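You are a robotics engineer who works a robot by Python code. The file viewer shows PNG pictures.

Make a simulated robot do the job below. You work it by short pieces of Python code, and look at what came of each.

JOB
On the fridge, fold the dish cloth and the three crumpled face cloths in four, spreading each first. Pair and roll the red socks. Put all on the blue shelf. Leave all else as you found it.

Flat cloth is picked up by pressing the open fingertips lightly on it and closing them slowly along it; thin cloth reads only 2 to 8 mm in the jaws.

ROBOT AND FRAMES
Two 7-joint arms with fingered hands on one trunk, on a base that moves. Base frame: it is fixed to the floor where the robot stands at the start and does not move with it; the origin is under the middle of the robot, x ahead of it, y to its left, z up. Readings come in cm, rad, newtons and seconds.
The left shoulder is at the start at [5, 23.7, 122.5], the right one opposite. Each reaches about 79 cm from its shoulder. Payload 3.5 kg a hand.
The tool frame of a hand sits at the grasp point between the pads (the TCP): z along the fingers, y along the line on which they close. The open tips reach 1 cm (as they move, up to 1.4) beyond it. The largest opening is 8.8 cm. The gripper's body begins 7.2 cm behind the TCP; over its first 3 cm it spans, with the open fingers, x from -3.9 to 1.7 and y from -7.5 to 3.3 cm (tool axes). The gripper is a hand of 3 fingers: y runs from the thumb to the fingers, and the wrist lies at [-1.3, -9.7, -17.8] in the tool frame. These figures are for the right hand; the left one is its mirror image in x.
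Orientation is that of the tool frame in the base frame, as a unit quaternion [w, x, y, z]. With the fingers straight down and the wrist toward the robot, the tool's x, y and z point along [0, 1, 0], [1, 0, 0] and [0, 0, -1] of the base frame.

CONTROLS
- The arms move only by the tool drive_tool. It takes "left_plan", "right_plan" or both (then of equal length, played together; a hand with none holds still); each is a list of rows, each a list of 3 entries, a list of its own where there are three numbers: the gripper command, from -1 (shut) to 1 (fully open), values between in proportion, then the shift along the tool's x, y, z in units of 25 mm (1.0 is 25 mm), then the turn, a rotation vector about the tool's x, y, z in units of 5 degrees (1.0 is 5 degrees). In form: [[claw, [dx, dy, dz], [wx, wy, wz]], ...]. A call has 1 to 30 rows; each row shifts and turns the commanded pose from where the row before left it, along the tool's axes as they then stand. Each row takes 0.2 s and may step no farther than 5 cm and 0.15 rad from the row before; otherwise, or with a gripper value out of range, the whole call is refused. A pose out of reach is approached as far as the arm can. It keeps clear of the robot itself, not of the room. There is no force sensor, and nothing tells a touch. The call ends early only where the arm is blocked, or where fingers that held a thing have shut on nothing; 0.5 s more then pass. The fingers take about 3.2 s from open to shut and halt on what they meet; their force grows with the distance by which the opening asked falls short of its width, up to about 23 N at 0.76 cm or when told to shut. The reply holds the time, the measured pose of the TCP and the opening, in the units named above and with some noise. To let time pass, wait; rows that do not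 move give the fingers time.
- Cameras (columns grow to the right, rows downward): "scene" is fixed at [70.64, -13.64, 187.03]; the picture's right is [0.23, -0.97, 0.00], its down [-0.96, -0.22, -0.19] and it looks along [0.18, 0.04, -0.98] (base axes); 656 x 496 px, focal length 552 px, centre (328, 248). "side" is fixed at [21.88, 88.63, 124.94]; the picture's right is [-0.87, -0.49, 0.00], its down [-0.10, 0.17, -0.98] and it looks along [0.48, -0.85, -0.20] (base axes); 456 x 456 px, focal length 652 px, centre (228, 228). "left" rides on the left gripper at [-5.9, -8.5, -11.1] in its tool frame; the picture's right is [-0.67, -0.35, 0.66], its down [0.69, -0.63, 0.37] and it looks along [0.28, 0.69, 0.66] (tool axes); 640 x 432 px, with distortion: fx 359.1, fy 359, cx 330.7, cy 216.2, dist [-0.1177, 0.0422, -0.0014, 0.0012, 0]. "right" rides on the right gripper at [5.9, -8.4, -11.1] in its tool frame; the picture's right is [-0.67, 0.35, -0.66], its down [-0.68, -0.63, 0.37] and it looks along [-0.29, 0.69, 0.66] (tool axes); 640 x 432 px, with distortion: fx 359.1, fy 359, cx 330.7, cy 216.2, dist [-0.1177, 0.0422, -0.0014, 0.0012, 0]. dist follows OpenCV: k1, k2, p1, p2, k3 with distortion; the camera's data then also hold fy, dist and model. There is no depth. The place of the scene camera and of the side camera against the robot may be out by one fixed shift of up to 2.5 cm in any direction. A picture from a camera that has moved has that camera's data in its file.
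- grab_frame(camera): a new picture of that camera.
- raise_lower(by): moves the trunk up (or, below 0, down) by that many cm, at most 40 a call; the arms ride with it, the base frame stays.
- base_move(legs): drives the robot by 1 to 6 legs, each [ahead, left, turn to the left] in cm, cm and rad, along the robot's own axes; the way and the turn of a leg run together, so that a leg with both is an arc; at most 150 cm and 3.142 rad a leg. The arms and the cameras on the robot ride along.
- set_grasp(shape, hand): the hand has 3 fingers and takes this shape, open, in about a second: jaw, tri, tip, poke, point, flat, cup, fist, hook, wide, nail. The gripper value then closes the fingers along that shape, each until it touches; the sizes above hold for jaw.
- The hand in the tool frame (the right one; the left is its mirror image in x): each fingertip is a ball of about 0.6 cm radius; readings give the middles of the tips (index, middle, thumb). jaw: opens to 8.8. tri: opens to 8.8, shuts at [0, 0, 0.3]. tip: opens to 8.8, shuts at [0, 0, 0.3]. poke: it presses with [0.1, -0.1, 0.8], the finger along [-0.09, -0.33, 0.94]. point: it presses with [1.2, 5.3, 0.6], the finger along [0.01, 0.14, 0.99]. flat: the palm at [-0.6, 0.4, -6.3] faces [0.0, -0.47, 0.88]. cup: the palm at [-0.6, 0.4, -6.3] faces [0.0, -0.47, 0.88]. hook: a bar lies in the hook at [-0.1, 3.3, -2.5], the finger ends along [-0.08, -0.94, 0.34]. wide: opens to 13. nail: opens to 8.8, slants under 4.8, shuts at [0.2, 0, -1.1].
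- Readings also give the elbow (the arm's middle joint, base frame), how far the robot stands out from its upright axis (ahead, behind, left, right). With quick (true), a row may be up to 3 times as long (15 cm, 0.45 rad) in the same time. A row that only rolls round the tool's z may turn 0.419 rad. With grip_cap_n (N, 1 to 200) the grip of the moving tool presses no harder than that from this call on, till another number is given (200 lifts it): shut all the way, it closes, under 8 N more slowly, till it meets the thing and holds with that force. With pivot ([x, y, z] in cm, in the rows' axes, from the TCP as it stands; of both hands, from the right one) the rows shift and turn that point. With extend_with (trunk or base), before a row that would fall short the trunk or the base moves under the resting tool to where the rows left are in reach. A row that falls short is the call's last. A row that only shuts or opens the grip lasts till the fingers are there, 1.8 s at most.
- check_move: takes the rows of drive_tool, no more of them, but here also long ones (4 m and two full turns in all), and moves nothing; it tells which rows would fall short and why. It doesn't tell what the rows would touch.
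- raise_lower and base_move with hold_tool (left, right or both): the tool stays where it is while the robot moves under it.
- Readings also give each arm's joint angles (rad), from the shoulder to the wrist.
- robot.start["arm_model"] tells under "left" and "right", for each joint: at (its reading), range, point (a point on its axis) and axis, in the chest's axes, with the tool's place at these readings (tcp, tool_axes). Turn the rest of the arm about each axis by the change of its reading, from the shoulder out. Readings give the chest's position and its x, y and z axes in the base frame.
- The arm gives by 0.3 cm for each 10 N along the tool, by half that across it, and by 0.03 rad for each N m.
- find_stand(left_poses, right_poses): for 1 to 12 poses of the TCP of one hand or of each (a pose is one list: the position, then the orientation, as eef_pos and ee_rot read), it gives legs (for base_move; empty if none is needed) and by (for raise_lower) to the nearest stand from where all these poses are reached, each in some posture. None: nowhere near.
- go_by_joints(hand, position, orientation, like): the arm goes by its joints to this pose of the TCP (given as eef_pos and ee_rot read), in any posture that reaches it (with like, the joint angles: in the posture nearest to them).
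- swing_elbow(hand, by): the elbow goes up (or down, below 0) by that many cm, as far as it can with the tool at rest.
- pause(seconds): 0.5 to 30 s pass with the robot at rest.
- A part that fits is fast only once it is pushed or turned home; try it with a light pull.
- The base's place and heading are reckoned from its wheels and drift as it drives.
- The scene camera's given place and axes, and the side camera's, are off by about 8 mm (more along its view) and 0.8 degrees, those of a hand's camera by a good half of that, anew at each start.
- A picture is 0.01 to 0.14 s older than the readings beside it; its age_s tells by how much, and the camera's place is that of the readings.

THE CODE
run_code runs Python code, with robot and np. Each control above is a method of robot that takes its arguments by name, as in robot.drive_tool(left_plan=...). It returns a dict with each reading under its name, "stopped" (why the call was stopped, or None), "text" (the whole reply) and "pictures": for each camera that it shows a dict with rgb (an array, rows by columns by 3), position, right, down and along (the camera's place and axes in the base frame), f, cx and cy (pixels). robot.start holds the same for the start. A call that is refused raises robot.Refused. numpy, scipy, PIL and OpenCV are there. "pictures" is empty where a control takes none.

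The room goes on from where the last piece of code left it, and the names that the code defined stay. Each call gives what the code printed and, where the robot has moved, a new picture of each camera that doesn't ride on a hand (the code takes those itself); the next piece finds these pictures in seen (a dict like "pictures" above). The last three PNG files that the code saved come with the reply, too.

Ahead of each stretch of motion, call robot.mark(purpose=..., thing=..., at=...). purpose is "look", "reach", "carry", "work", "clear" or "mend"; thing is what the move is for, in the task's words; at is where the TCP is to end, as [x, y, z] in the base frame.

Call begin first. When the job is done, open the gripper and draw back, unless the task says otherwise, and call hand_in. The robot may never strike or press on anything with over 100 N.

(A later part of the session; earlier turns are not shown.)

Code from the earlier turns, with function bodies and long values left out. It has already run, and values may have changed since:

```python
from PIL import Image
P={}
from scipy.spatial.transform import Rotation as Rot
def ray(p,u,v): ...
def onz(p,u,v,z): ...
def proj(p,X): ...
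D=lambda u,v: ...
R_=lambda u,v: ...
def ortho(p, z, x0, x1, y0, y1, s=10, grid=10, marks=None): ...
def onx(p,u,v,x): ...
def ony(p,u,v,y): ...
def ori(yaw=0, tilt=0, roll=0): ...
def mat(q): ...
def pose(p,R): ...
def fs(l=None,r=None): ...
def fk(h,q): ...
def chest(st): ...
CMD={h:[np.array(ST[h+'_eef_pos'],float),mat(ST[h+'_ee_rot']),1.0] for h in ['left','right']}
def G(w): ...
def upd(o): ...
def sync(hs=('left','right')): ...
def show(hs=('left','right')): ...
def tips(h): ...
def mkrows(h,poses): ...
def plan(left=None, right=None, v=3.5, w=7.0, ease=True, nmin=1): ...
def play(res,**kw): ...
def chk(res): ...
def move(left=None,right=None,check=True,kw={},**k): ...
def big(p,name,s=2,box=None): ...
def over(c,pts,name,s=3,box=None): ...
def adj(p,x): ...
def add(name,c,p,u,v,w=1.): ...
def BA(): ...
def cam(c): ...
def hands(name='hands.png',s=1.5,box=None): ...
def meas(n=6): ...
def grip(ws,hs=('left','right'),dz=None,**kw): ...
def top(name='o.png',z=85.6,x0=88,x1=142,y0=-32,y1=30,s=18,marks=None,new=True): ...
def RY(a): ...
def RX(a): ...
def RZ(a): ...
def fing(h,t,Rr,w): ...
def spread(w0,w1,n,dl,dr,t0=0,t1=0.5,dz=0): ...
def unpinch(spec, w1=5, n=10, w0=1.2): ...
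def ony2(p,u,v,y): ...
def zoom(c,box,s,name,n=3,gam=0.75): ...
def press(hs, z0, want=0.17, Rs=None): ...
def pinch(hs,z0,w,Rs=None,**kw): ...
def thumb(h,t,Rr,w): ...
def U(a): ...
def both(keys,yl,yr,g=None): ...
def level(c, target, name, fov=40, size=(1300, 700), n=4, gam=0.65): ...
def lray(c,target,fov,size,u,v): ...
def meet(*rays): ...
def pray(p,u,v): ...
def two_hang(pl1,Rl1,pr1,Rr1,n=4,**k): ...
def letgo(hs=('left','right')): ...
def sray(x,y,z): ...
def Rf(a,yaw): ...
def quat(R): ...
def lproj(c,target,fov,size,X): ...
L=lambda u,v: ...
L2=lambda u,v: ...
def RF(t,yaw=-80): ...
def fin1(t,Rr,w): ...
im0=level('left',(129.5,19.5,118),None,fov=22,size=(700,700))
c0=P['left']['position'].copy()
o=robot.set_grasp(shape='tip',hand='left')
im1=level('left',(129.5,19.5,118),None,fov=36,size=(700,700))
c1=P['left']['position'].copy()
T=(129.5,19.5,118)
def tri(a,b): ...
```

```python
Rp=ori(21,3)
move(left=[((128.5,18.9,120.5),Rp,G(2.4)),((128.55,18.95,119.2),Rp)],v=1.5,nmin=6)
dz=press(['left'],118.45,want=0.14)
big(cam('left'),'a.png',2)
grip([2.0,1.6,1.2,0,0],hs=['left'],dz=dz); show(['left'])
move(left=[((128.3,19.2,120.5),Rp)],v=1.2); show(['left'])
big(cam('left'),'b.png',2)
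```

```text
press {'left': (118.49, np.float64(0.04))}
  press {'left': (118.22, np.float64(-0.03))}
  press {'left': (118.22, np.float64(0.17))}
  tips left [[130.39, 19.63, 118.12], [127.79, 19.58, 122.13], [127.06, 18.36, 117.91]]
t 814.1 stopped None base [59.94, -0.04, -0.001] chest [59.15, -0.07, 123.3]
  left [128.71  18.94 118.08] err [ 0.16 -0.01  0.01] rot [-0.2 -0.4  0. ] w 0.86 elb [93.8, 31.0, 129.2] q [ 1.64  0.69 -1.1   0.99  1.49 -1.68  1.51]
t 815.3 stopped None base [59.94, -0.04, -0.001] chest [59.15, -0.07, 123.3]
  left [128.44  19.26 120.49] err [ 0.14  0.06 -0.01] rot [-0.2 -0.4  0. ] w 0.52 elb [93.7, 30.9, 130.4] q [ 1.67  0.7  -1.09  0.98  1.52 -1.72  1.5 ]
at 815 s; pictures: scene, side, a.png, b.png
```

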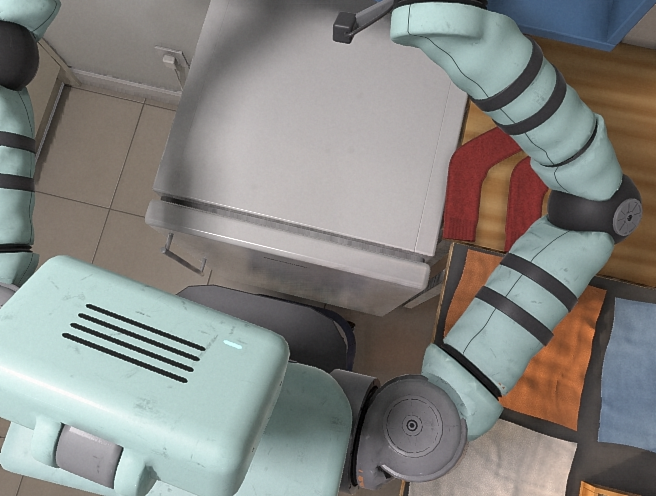

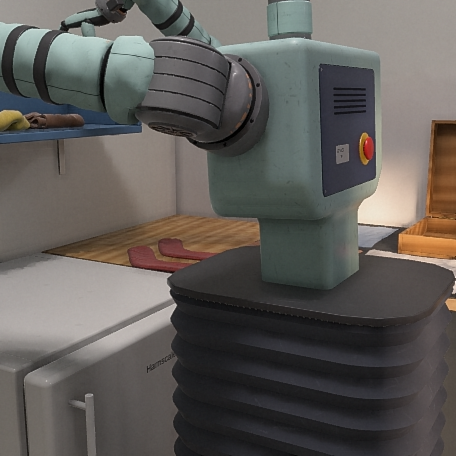

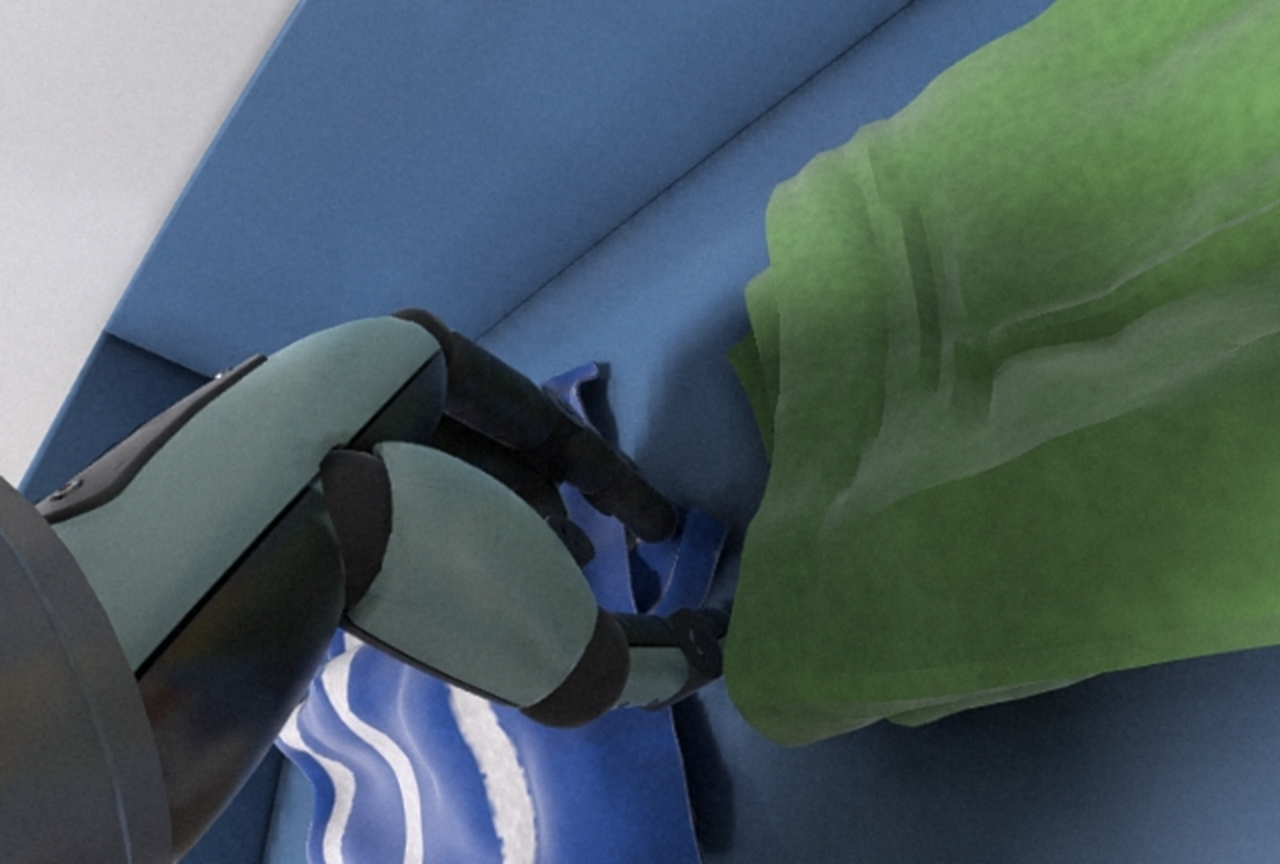

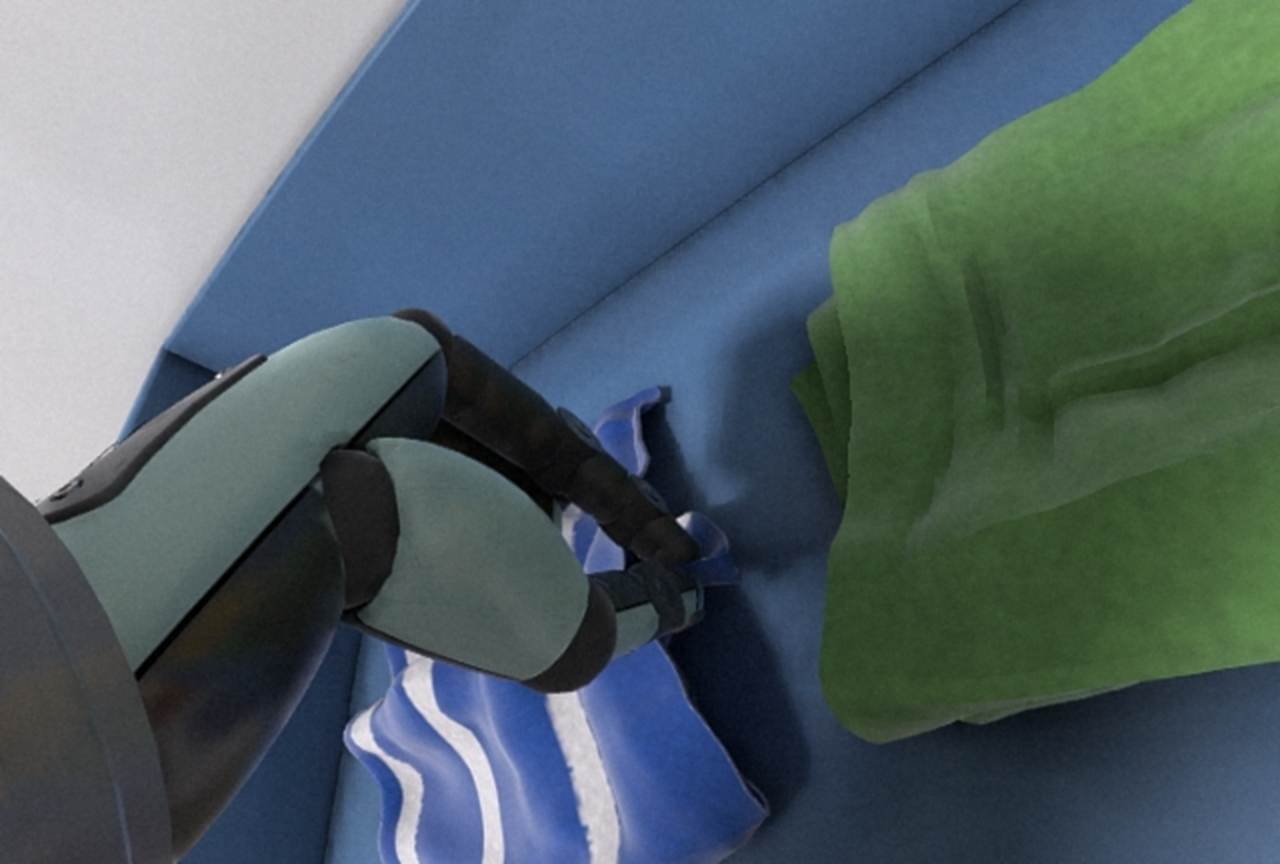

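```python
robot.mark(purpose='mend',thing='dish cloth',at=[107,10,130])
res=plan(left=[((126,22,127),ori(15,12)),((121,24,135),ori(5,28)),((111,21,138),ori(-10,40)),((104,14,135),ori(-20,42))],
         right=[((111,-14,129),ori(18,20)),((108,-18,122),ori(28,35)),((104,-19,113),ori(40,48)),((101,-17,108),ori(50,58))],v=2.8)
if chk(res): play(res)
show(['left','right'])
level('right',(104,14,116),'r.png',fov=75,size=(900,1100)); big(cam('side'),'s.png',2); big(cam('left'),'l.png',1.5)
```

```text
t 819.0 stopped None base [59.94, -0.04, -0.001] chest [58.94, -0.07, 123.2]
  left [103.99  14.07 134.88] err [-0.01  0.07 -0.12] rot [-0.2 -0.2 -0. ] w 0.32 elb [79.4, 48.5, 133.4] q [ 1.53  1.46 -0.73  2.38  1.33 -1.33  1.59]
  right [100.98 -17.26 107.62] err [-0.02 -0.26 -0.38] rot [-0.1 -0.3 -0.3] w 4.04 elb [63.3, -42.5, 99.1] q [-0.03  0.66 -0.    2.23  1.88 -0.64 -0.71]
at 820 s; pictures: scene, side, r.png, s.png, l.png
```

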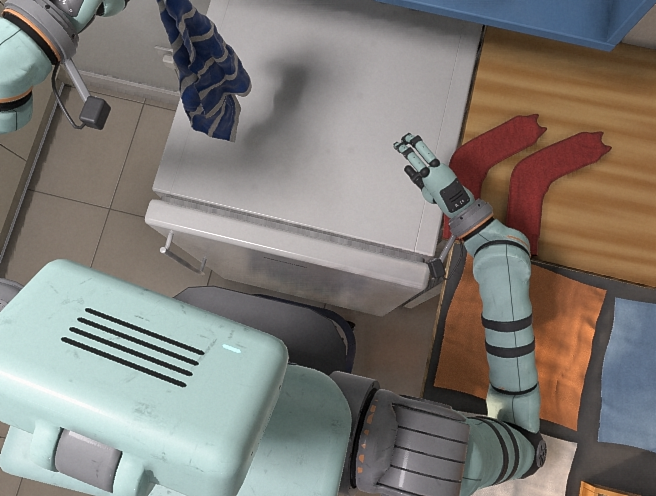

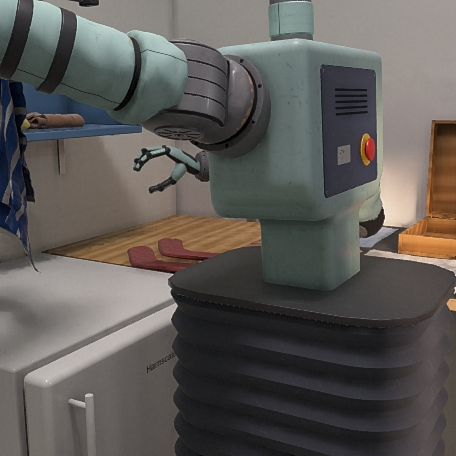

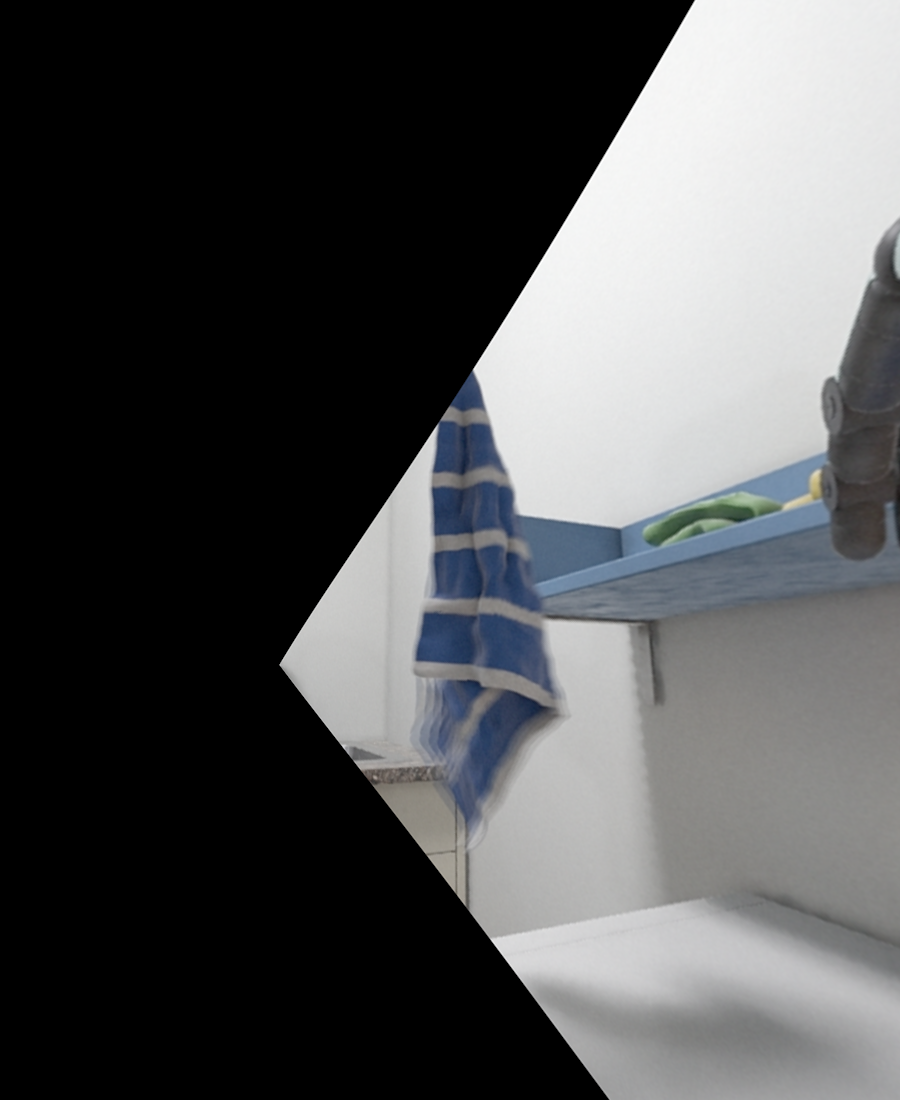

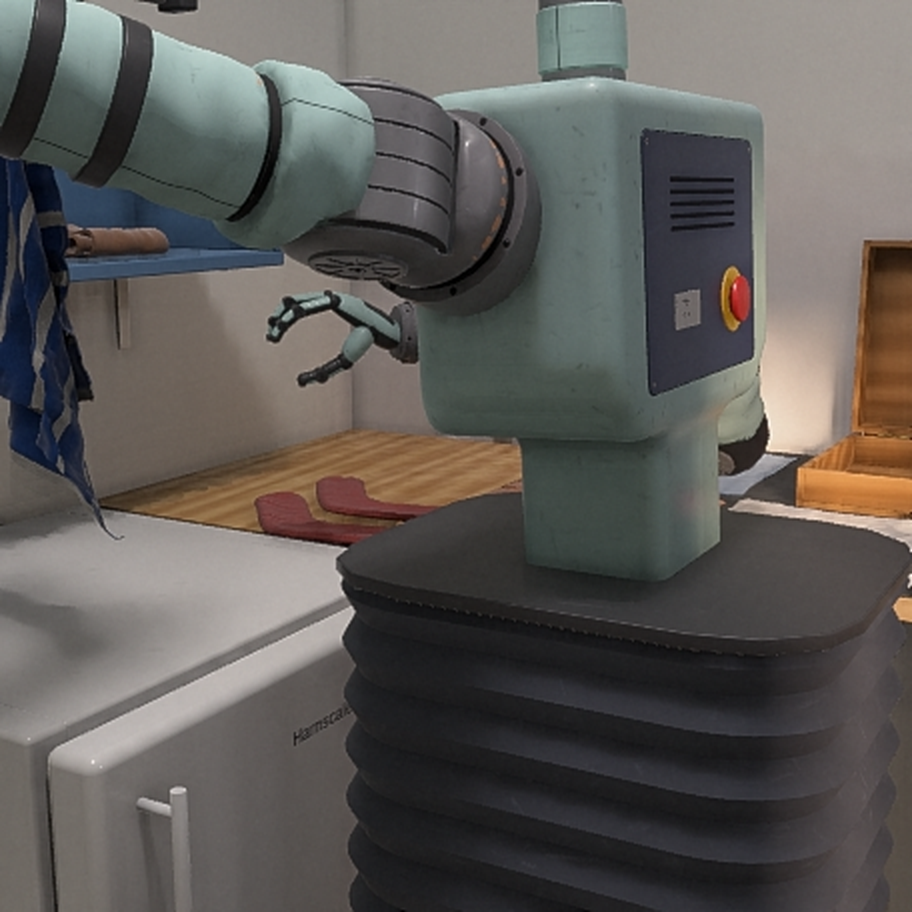

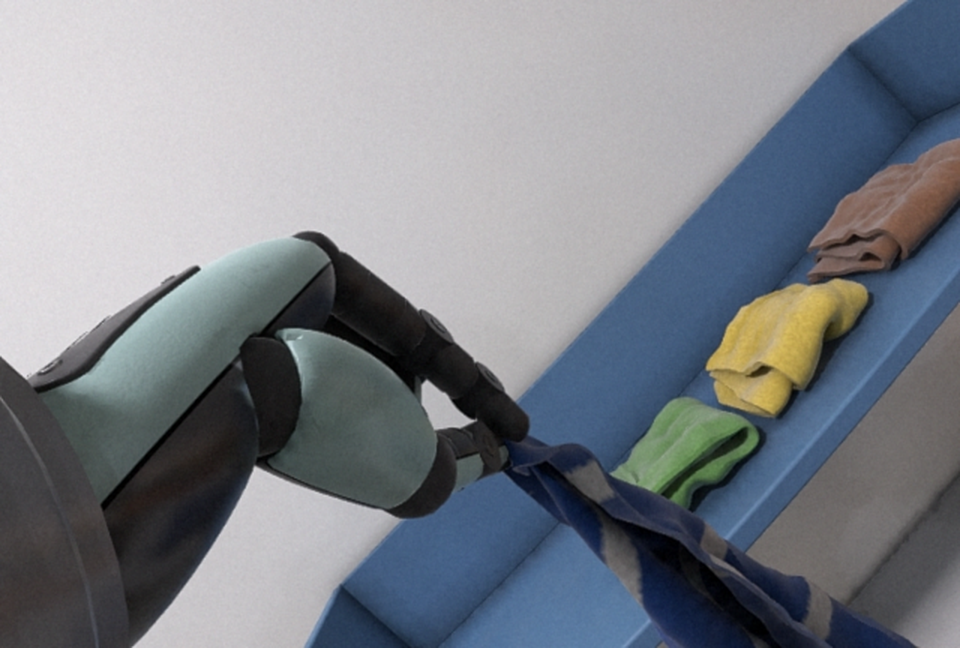

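```python
o=robot.pause(seconds=1.5); upd(o)
level('right',(104,14,108),'r.png',fov=36,size=(900,1200),n=2); zoom('side',(0,60,100,290),5,'s.png',n=1); zoom('scene',(130,0,290,160),6,'c.png',n=1)
print(P['right']['position'])
```

```text
[ 87.08 -24.18 106.07]
at 825 s; pictures: scene, side, r.png, s.png, c.png
```

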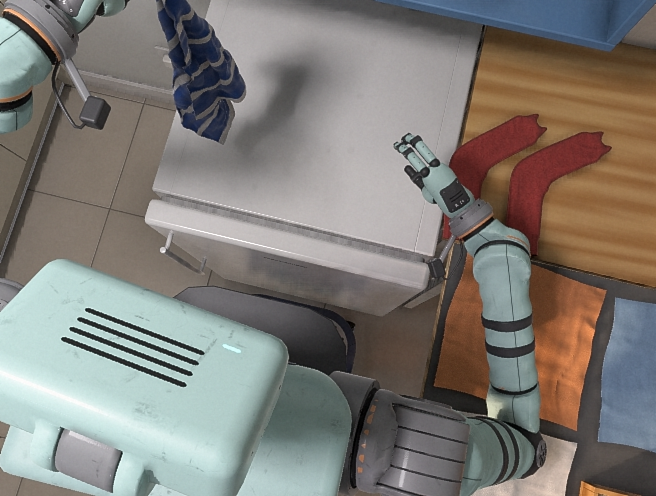

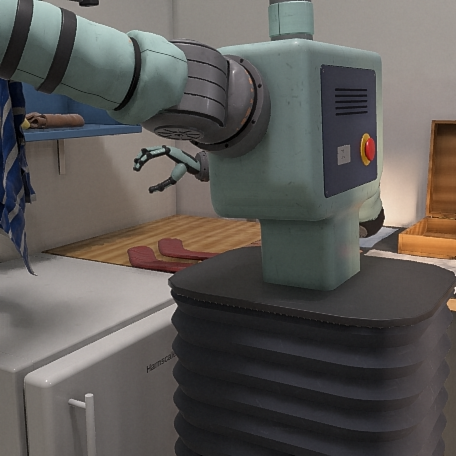

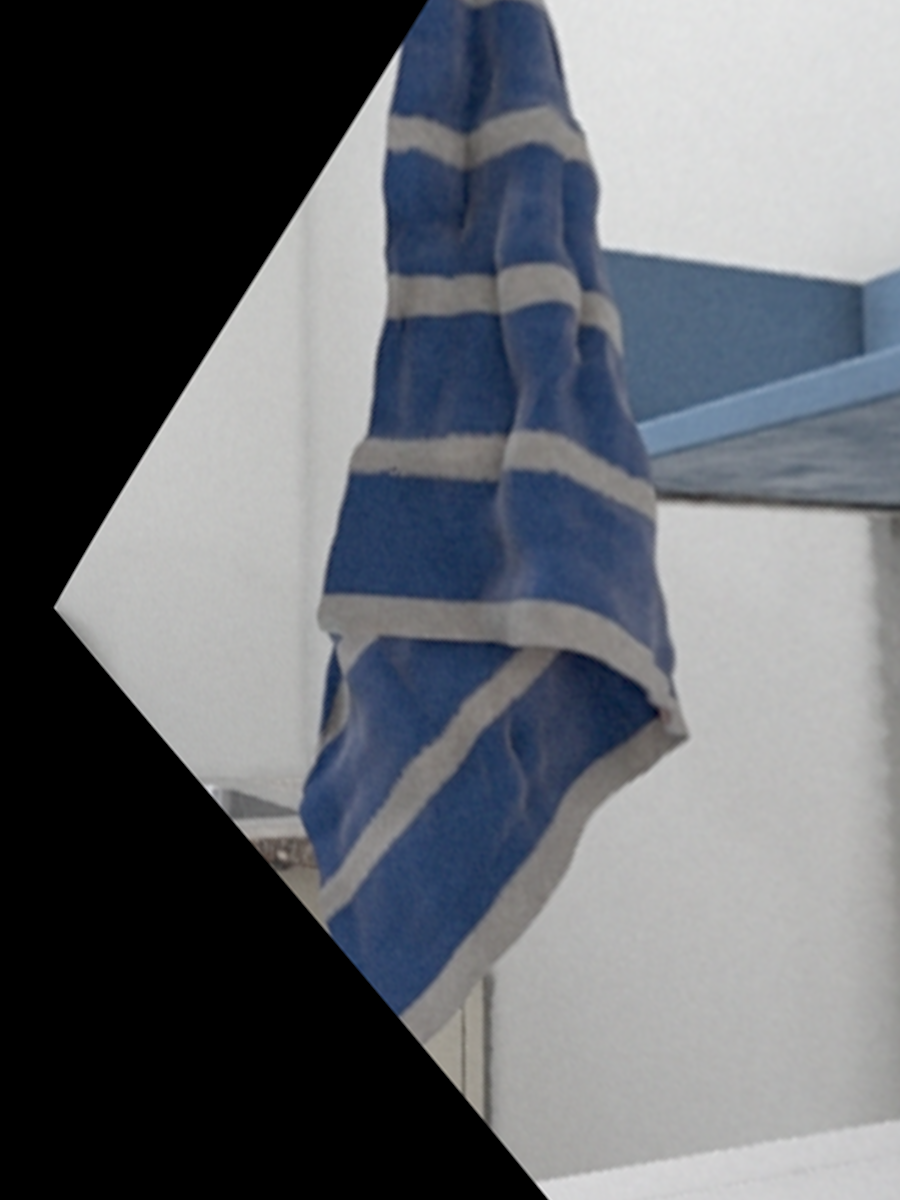

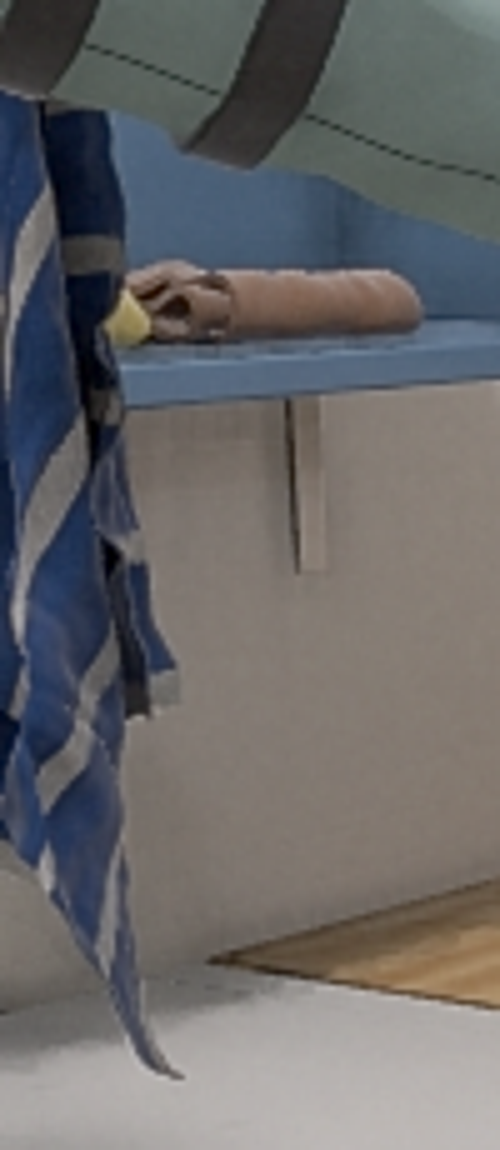

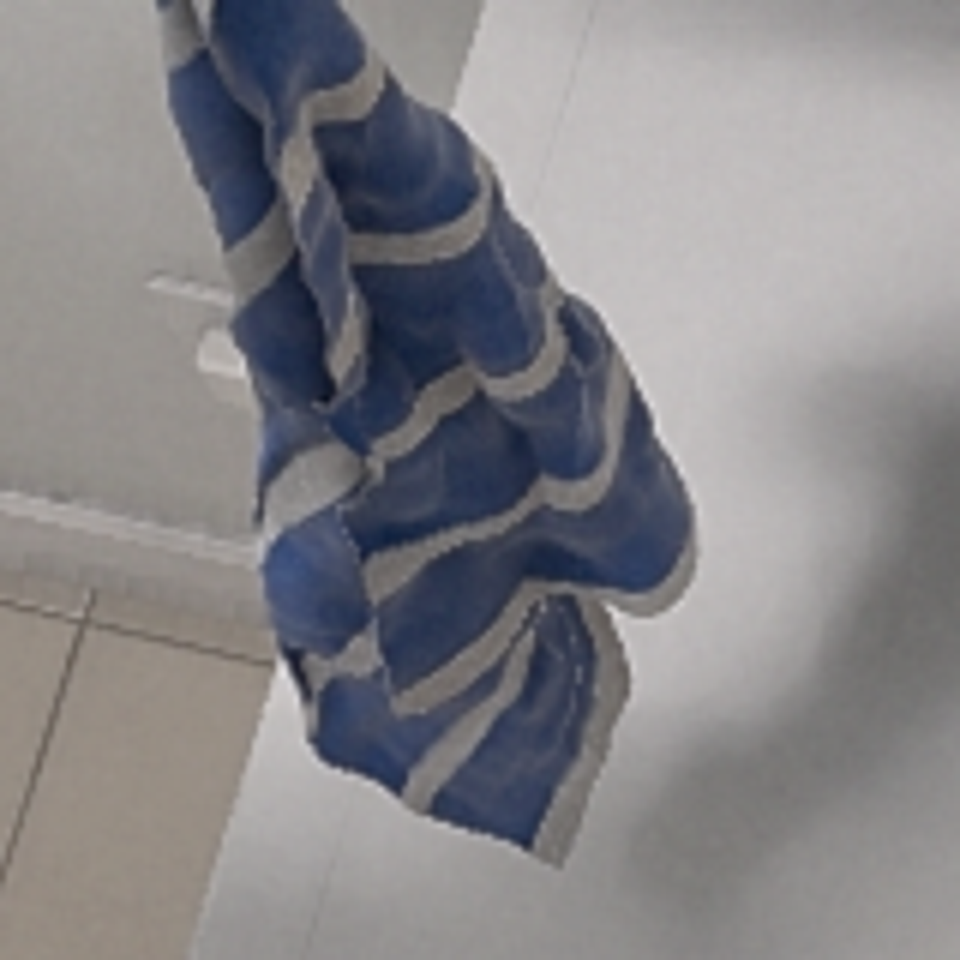

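```python
cr=P['right']['position']; LR=lambda u,v: lray(cr,(104,14,108),36,(900,1200),u,v)
SC=lambda u,v: pray(P['scene'],130+u/6-0.5,v/6-0.5); SD=lambda u,v: pray(P['side'],u/5-0.5,60+v/5-0.5)
print('corner',meet(LR(320,630),SC(400,714)), meet(LR(320,630),SC(400,714),SD(180,703)))
print('stripe2 end',meet(LR(355,460),SC(365,585)))
print('stripe3 end',meet(LR(388,298),SC(370,465)))
print('hem mid',meet(LR(515,645),SC(545,598)))
print('fold',meet(LR(688,738),SC(650,615)))
print('low',meet(SC(562,868),SD(183,1077)))
print('body',meet(LR(303,810),SC(312,745)))
```

```text
corner (array([100.28,  14.75, 107.11]), [0.14, 0.14]) (array([100.05,  14.33, 107.57]), [0.51, 0.26, 0.45])
stripe2 end (array([101.31,  14.62, 112.21]), [0.14, 0.14])
stripe3 end (array([102.03,  13.52, 116.95]), [0.24, 0.24])
hem mid (array([104.82,  12.02, 106.54]), [0.34, 0.34])
fold (array([107.41,   9.42, 103.67]), [1.7, 1.7])
low (array([101.56,  13.28,  95.07]), [0.14, 0.14])
body (array([101.08,  18.86, 101.39]), [0.12, 0.12])
at 825 s; pictures: none, as the robot has not moved
```

```python
def HS(h,pitch=0):
    # right hand 'handshake': tool z along heading h, pitched down; tool x up
    z=np.array([np.cos(np.radians(h))*np.cos(np.radians(pitch)),np.sin(np.radians(h))*np.cos(np.radians(pitch)),-np.sin(np.radians(pitch))])
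    y=np.array([np.sin(np.radians(h)),-np.cos(np.radians(h)),0]); x=np.cross(y,z)
    return np.stack([x,y,z],1)
Rh=HS(28,15)
kl=[((107,8,131),ori(-3,36)),((110,2,129),ori(14,32))]
kr=[((99,-12,105),Rot.from_matrix([CMD['right'][1],Rh]).mean().as_matrix(),G(4.4)),((98,-5,104),Rh)]
res=plan(left=kl,right=kr,v=2.0,w=6)
print(len(res['left']),chk(res))
print(chk(plan(left=kl+[kl[-1]],right=kr+[((108,1,101.5),Rh)])))
```

```text
19 True
True
at 827 s; pictures: scene, side
```

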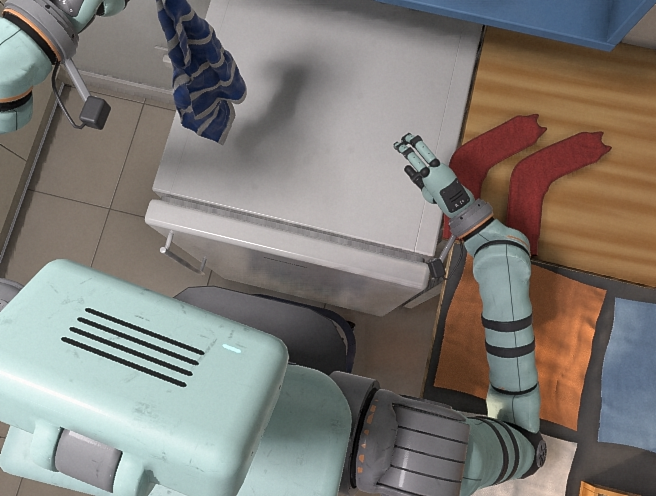

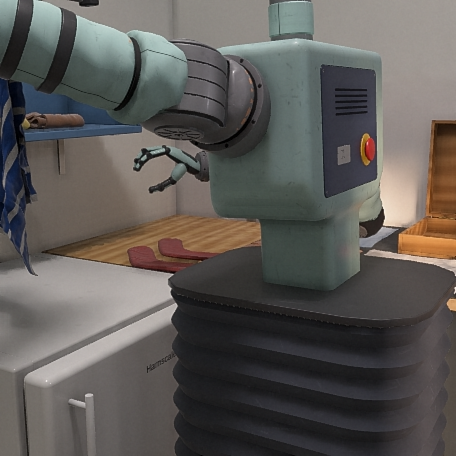

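```python
kr=[((100,-12,105),Rot.from_matrix([CMD['right'][1],Rh]).mean().as_matrix(),G(4.4)),((100,-4.5,104),Rh)]
res=plan(left=kl,right=kr,v=1.6,w=5)
if chk(res): play(res)
show(['left','right'])
Tg=(108,1,103)
level('right',Tg,'r.png',fov=62,size=(1000,1000),n=1); zoom('side',(0,100,140,310),5,'s.png',n=1); zoom('scene',(230,0,430,180),5,'c.png',n=1)
```

```text
STOPPED stopped in row 9 (left hand): the held thing left the tool; the commanded pose is now the measured one
t 829.7 stopped stopped in row 9 (left hand): the held thing left the tool; the commanded pose is now the measured one base [59.94, -0.04, -0.001] chest [58.92, -0.09, 123.29]
  left [106.17   9.73 131.76] err [-3.83  7.73  2.76] rot [ -0.   -6.2 -21.6] w 0.0 elb [86.8, 41.8, 134.8] q [ 1.72  1.15 -0.97  2.32  1.38 -1.85  2.02]
  right [100.05 -13.96 105.19] err [ 0.05 -9.46  1.19] rot [-48.  -27.1  34.3] w 4.34 elb [62.8, -45.4, 101.7] q [-0.04  0.83 -0.5   2.35  2.06  0.45 -1.18]
t 829.7 stopped stopped in row 9 (left hand): the held thing left the tool; the commanded pose is now the measured one base [59.94, -0.04, -0.001] chest [58.92, -0.09, 123.29]
  left [106.17   9.73 131.76] err [0. 0. 0.] rot [0. 0. 0.] w 0.0 elb [86.8, 41.8, 134.8] q [ 1.72  1.15 -0.97  2.32  1.38 -1.85  2.02]
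  right [100.05 -13.96 105.19] err [0. 0. 0.] rot [0. 0. 0.] w 4.34 elb [62.8, -45.4, 101.7] q [-0.04  0.83 -0.5   2.35  2.06  0.45 -1.18]
at 830 s; pictures: scene, side, r.png, s.png, c.png
```

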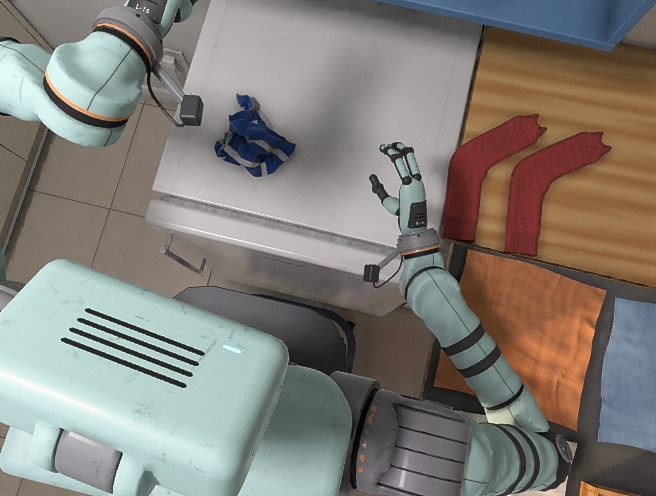

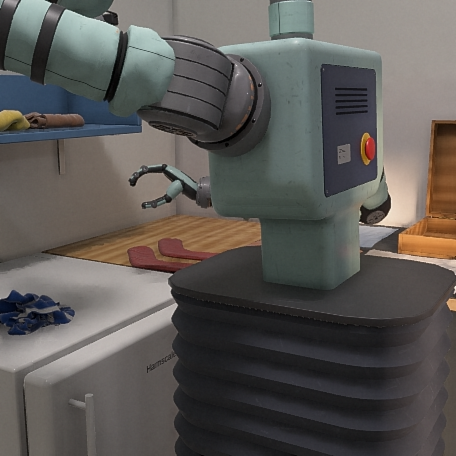

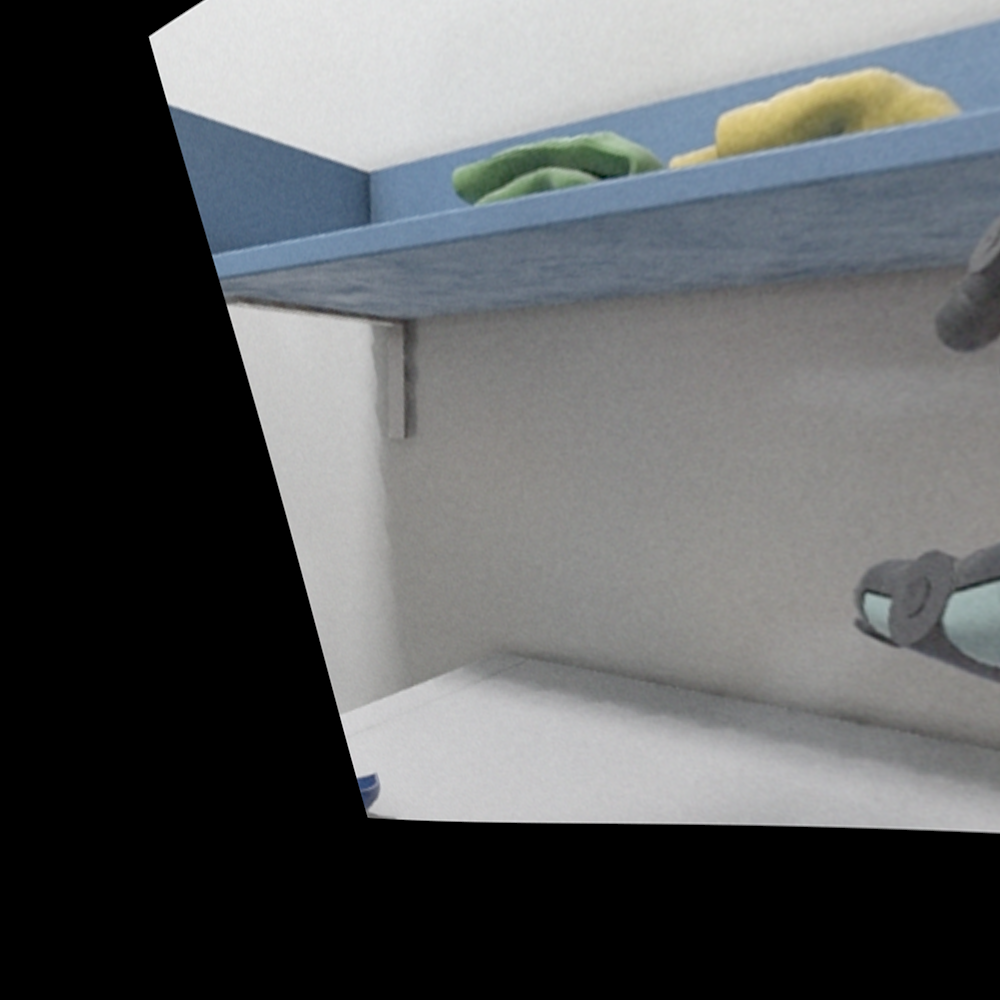

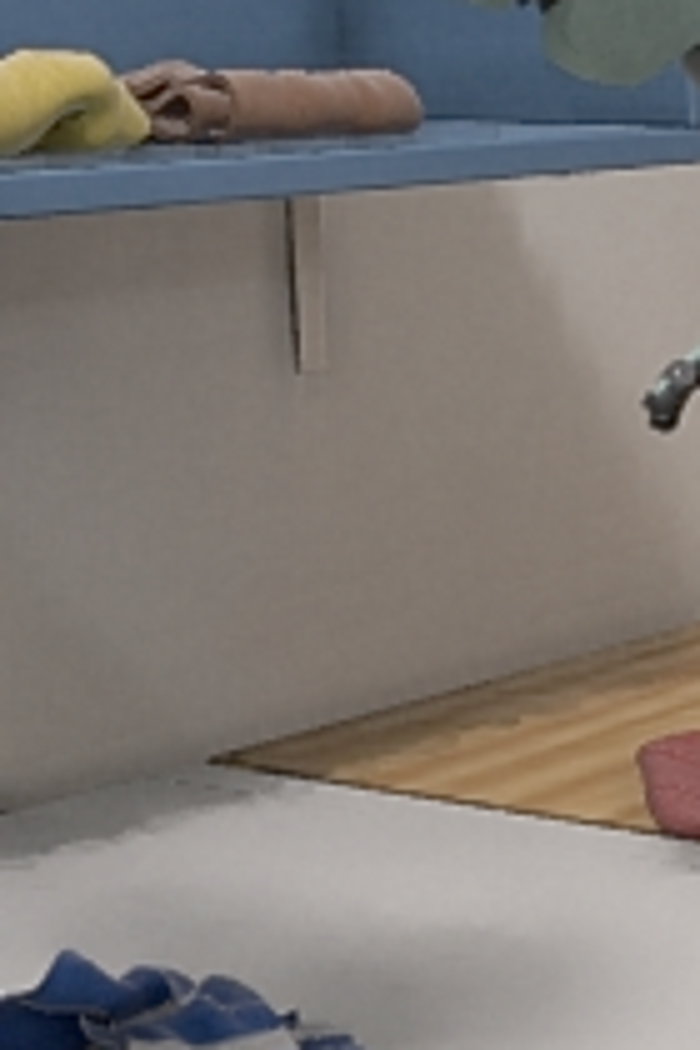

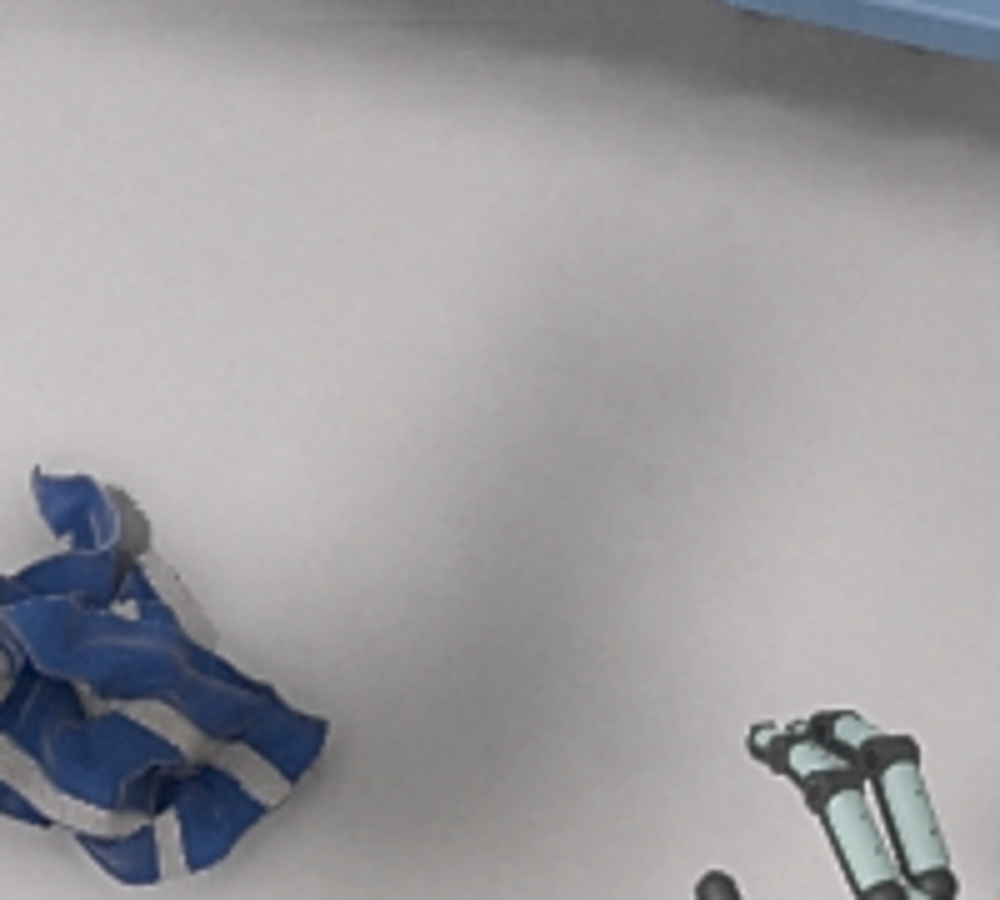

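```python
robot.mark(purpose='mend',thing='dish cloth',at=[102,14,98])
o=robot.set_grasp(shape='jaw',hand='left'); upd(o); CMD['left'][2]=1.0; sync()
res=plan(left=[((103,16,118),ori(-15,20),G(5)),((102,17,101),ori(-20,2))],right=[((99,-9,103),ori(45,25),G(5)),((100,1,100),ori(40,2))],v=3.5)
if chk(res): play(res)
show(['left','right'])
hands('hands.png',1.3); top('o.png',z=86.5,x0=93,x1=118,y0=-3,y1=24,s=36)
```

```text
t 835.5 stopped None base [59.94, -0.04, -0.001] chest [59.02, 0.09, 123.29]
  left [102.1   17.   100.98] err [ 0.1  -0.   -0.02] rot [-0.3 -0.2  0.2] w 5.12 elb [82.1, 48.2, 122.0] q [ 1.07  1.26 -1.13  2.33  1.15 -1.31  1.5 ]
  right [100.     1.08 100.05] err [0.   0.08 0.05] rot [ 0.1 -0.1 -0.1] w 4.78 elb [85.7, -12.6, 144.9] q [ 2.47  0.21 -2.54  2.11  2.85  0.54 -0.19]
at 836 s; pictures: scene, side, hands.png, o.png
```

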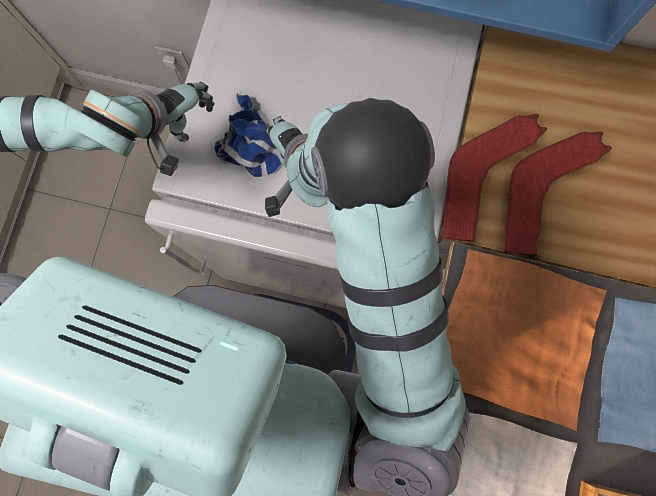

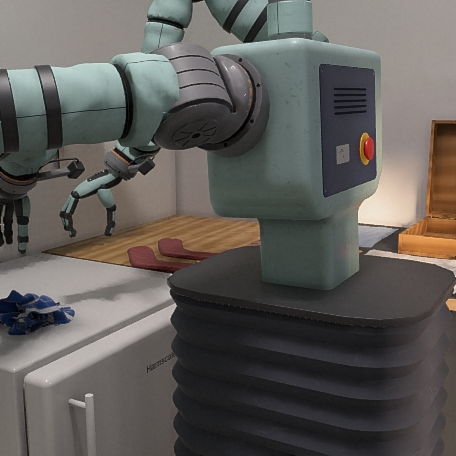

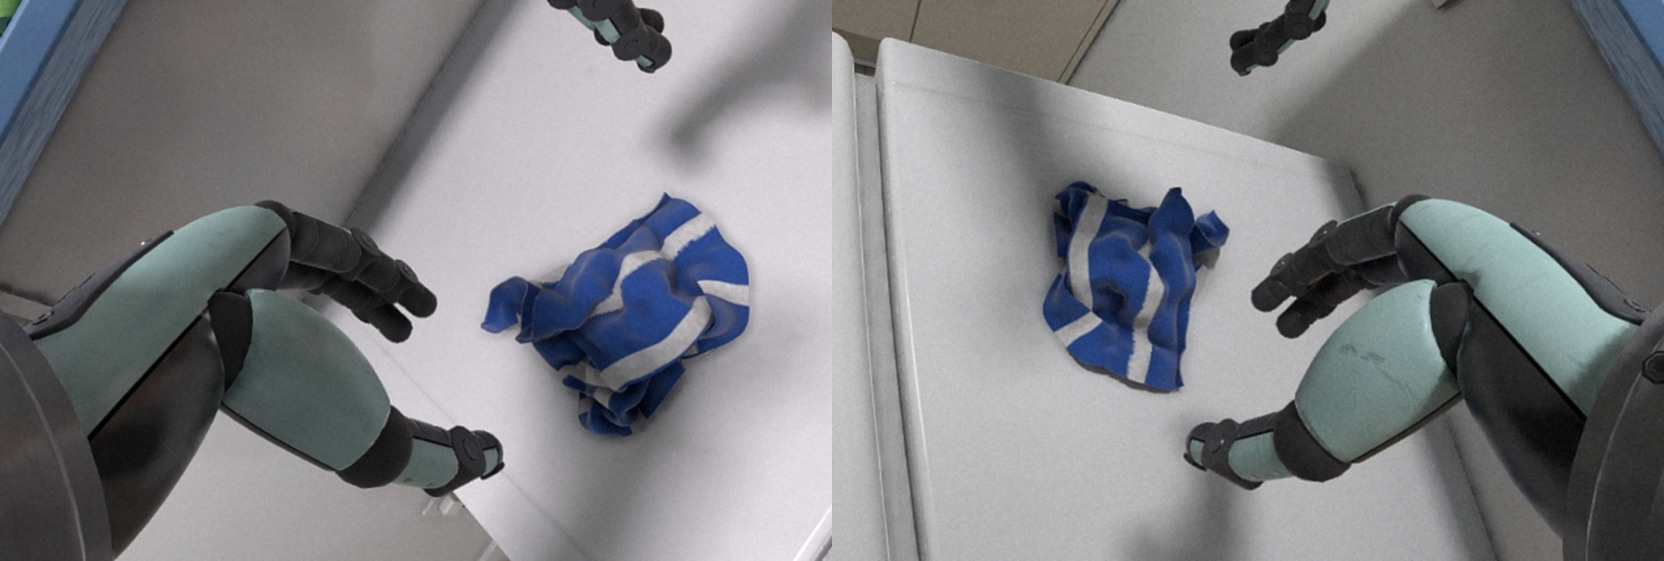

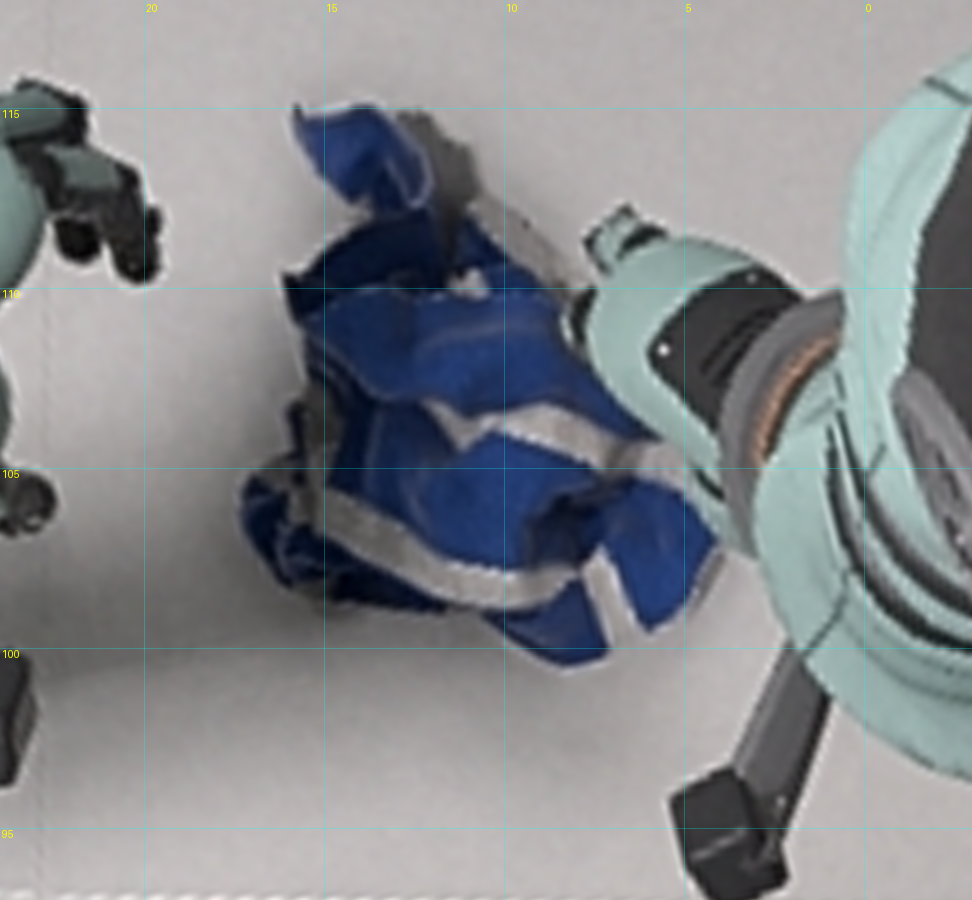

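```python
T=(108,10,86.5)
a=level('left',T,None,fov=50,size=(900,800),gam=0.55); cl=P['left']['position'].copy()
b=level('right',T,None,fov=50,size=(900,800),gam=0.55); cr=P['right']['position'].copy()
Image.fromarray(np.hstack([np.array(a),np.array(b)])).save('l.png'); print(cl,cr)
zoom('side',(0,275,90,345),12,'s.png',n=4,gam=0.55)
```

```text
[ 91.64  14.26 111.94] [ 89.02  -0.16 111.03]
at 836 s; pictures: l.png, s.png
```

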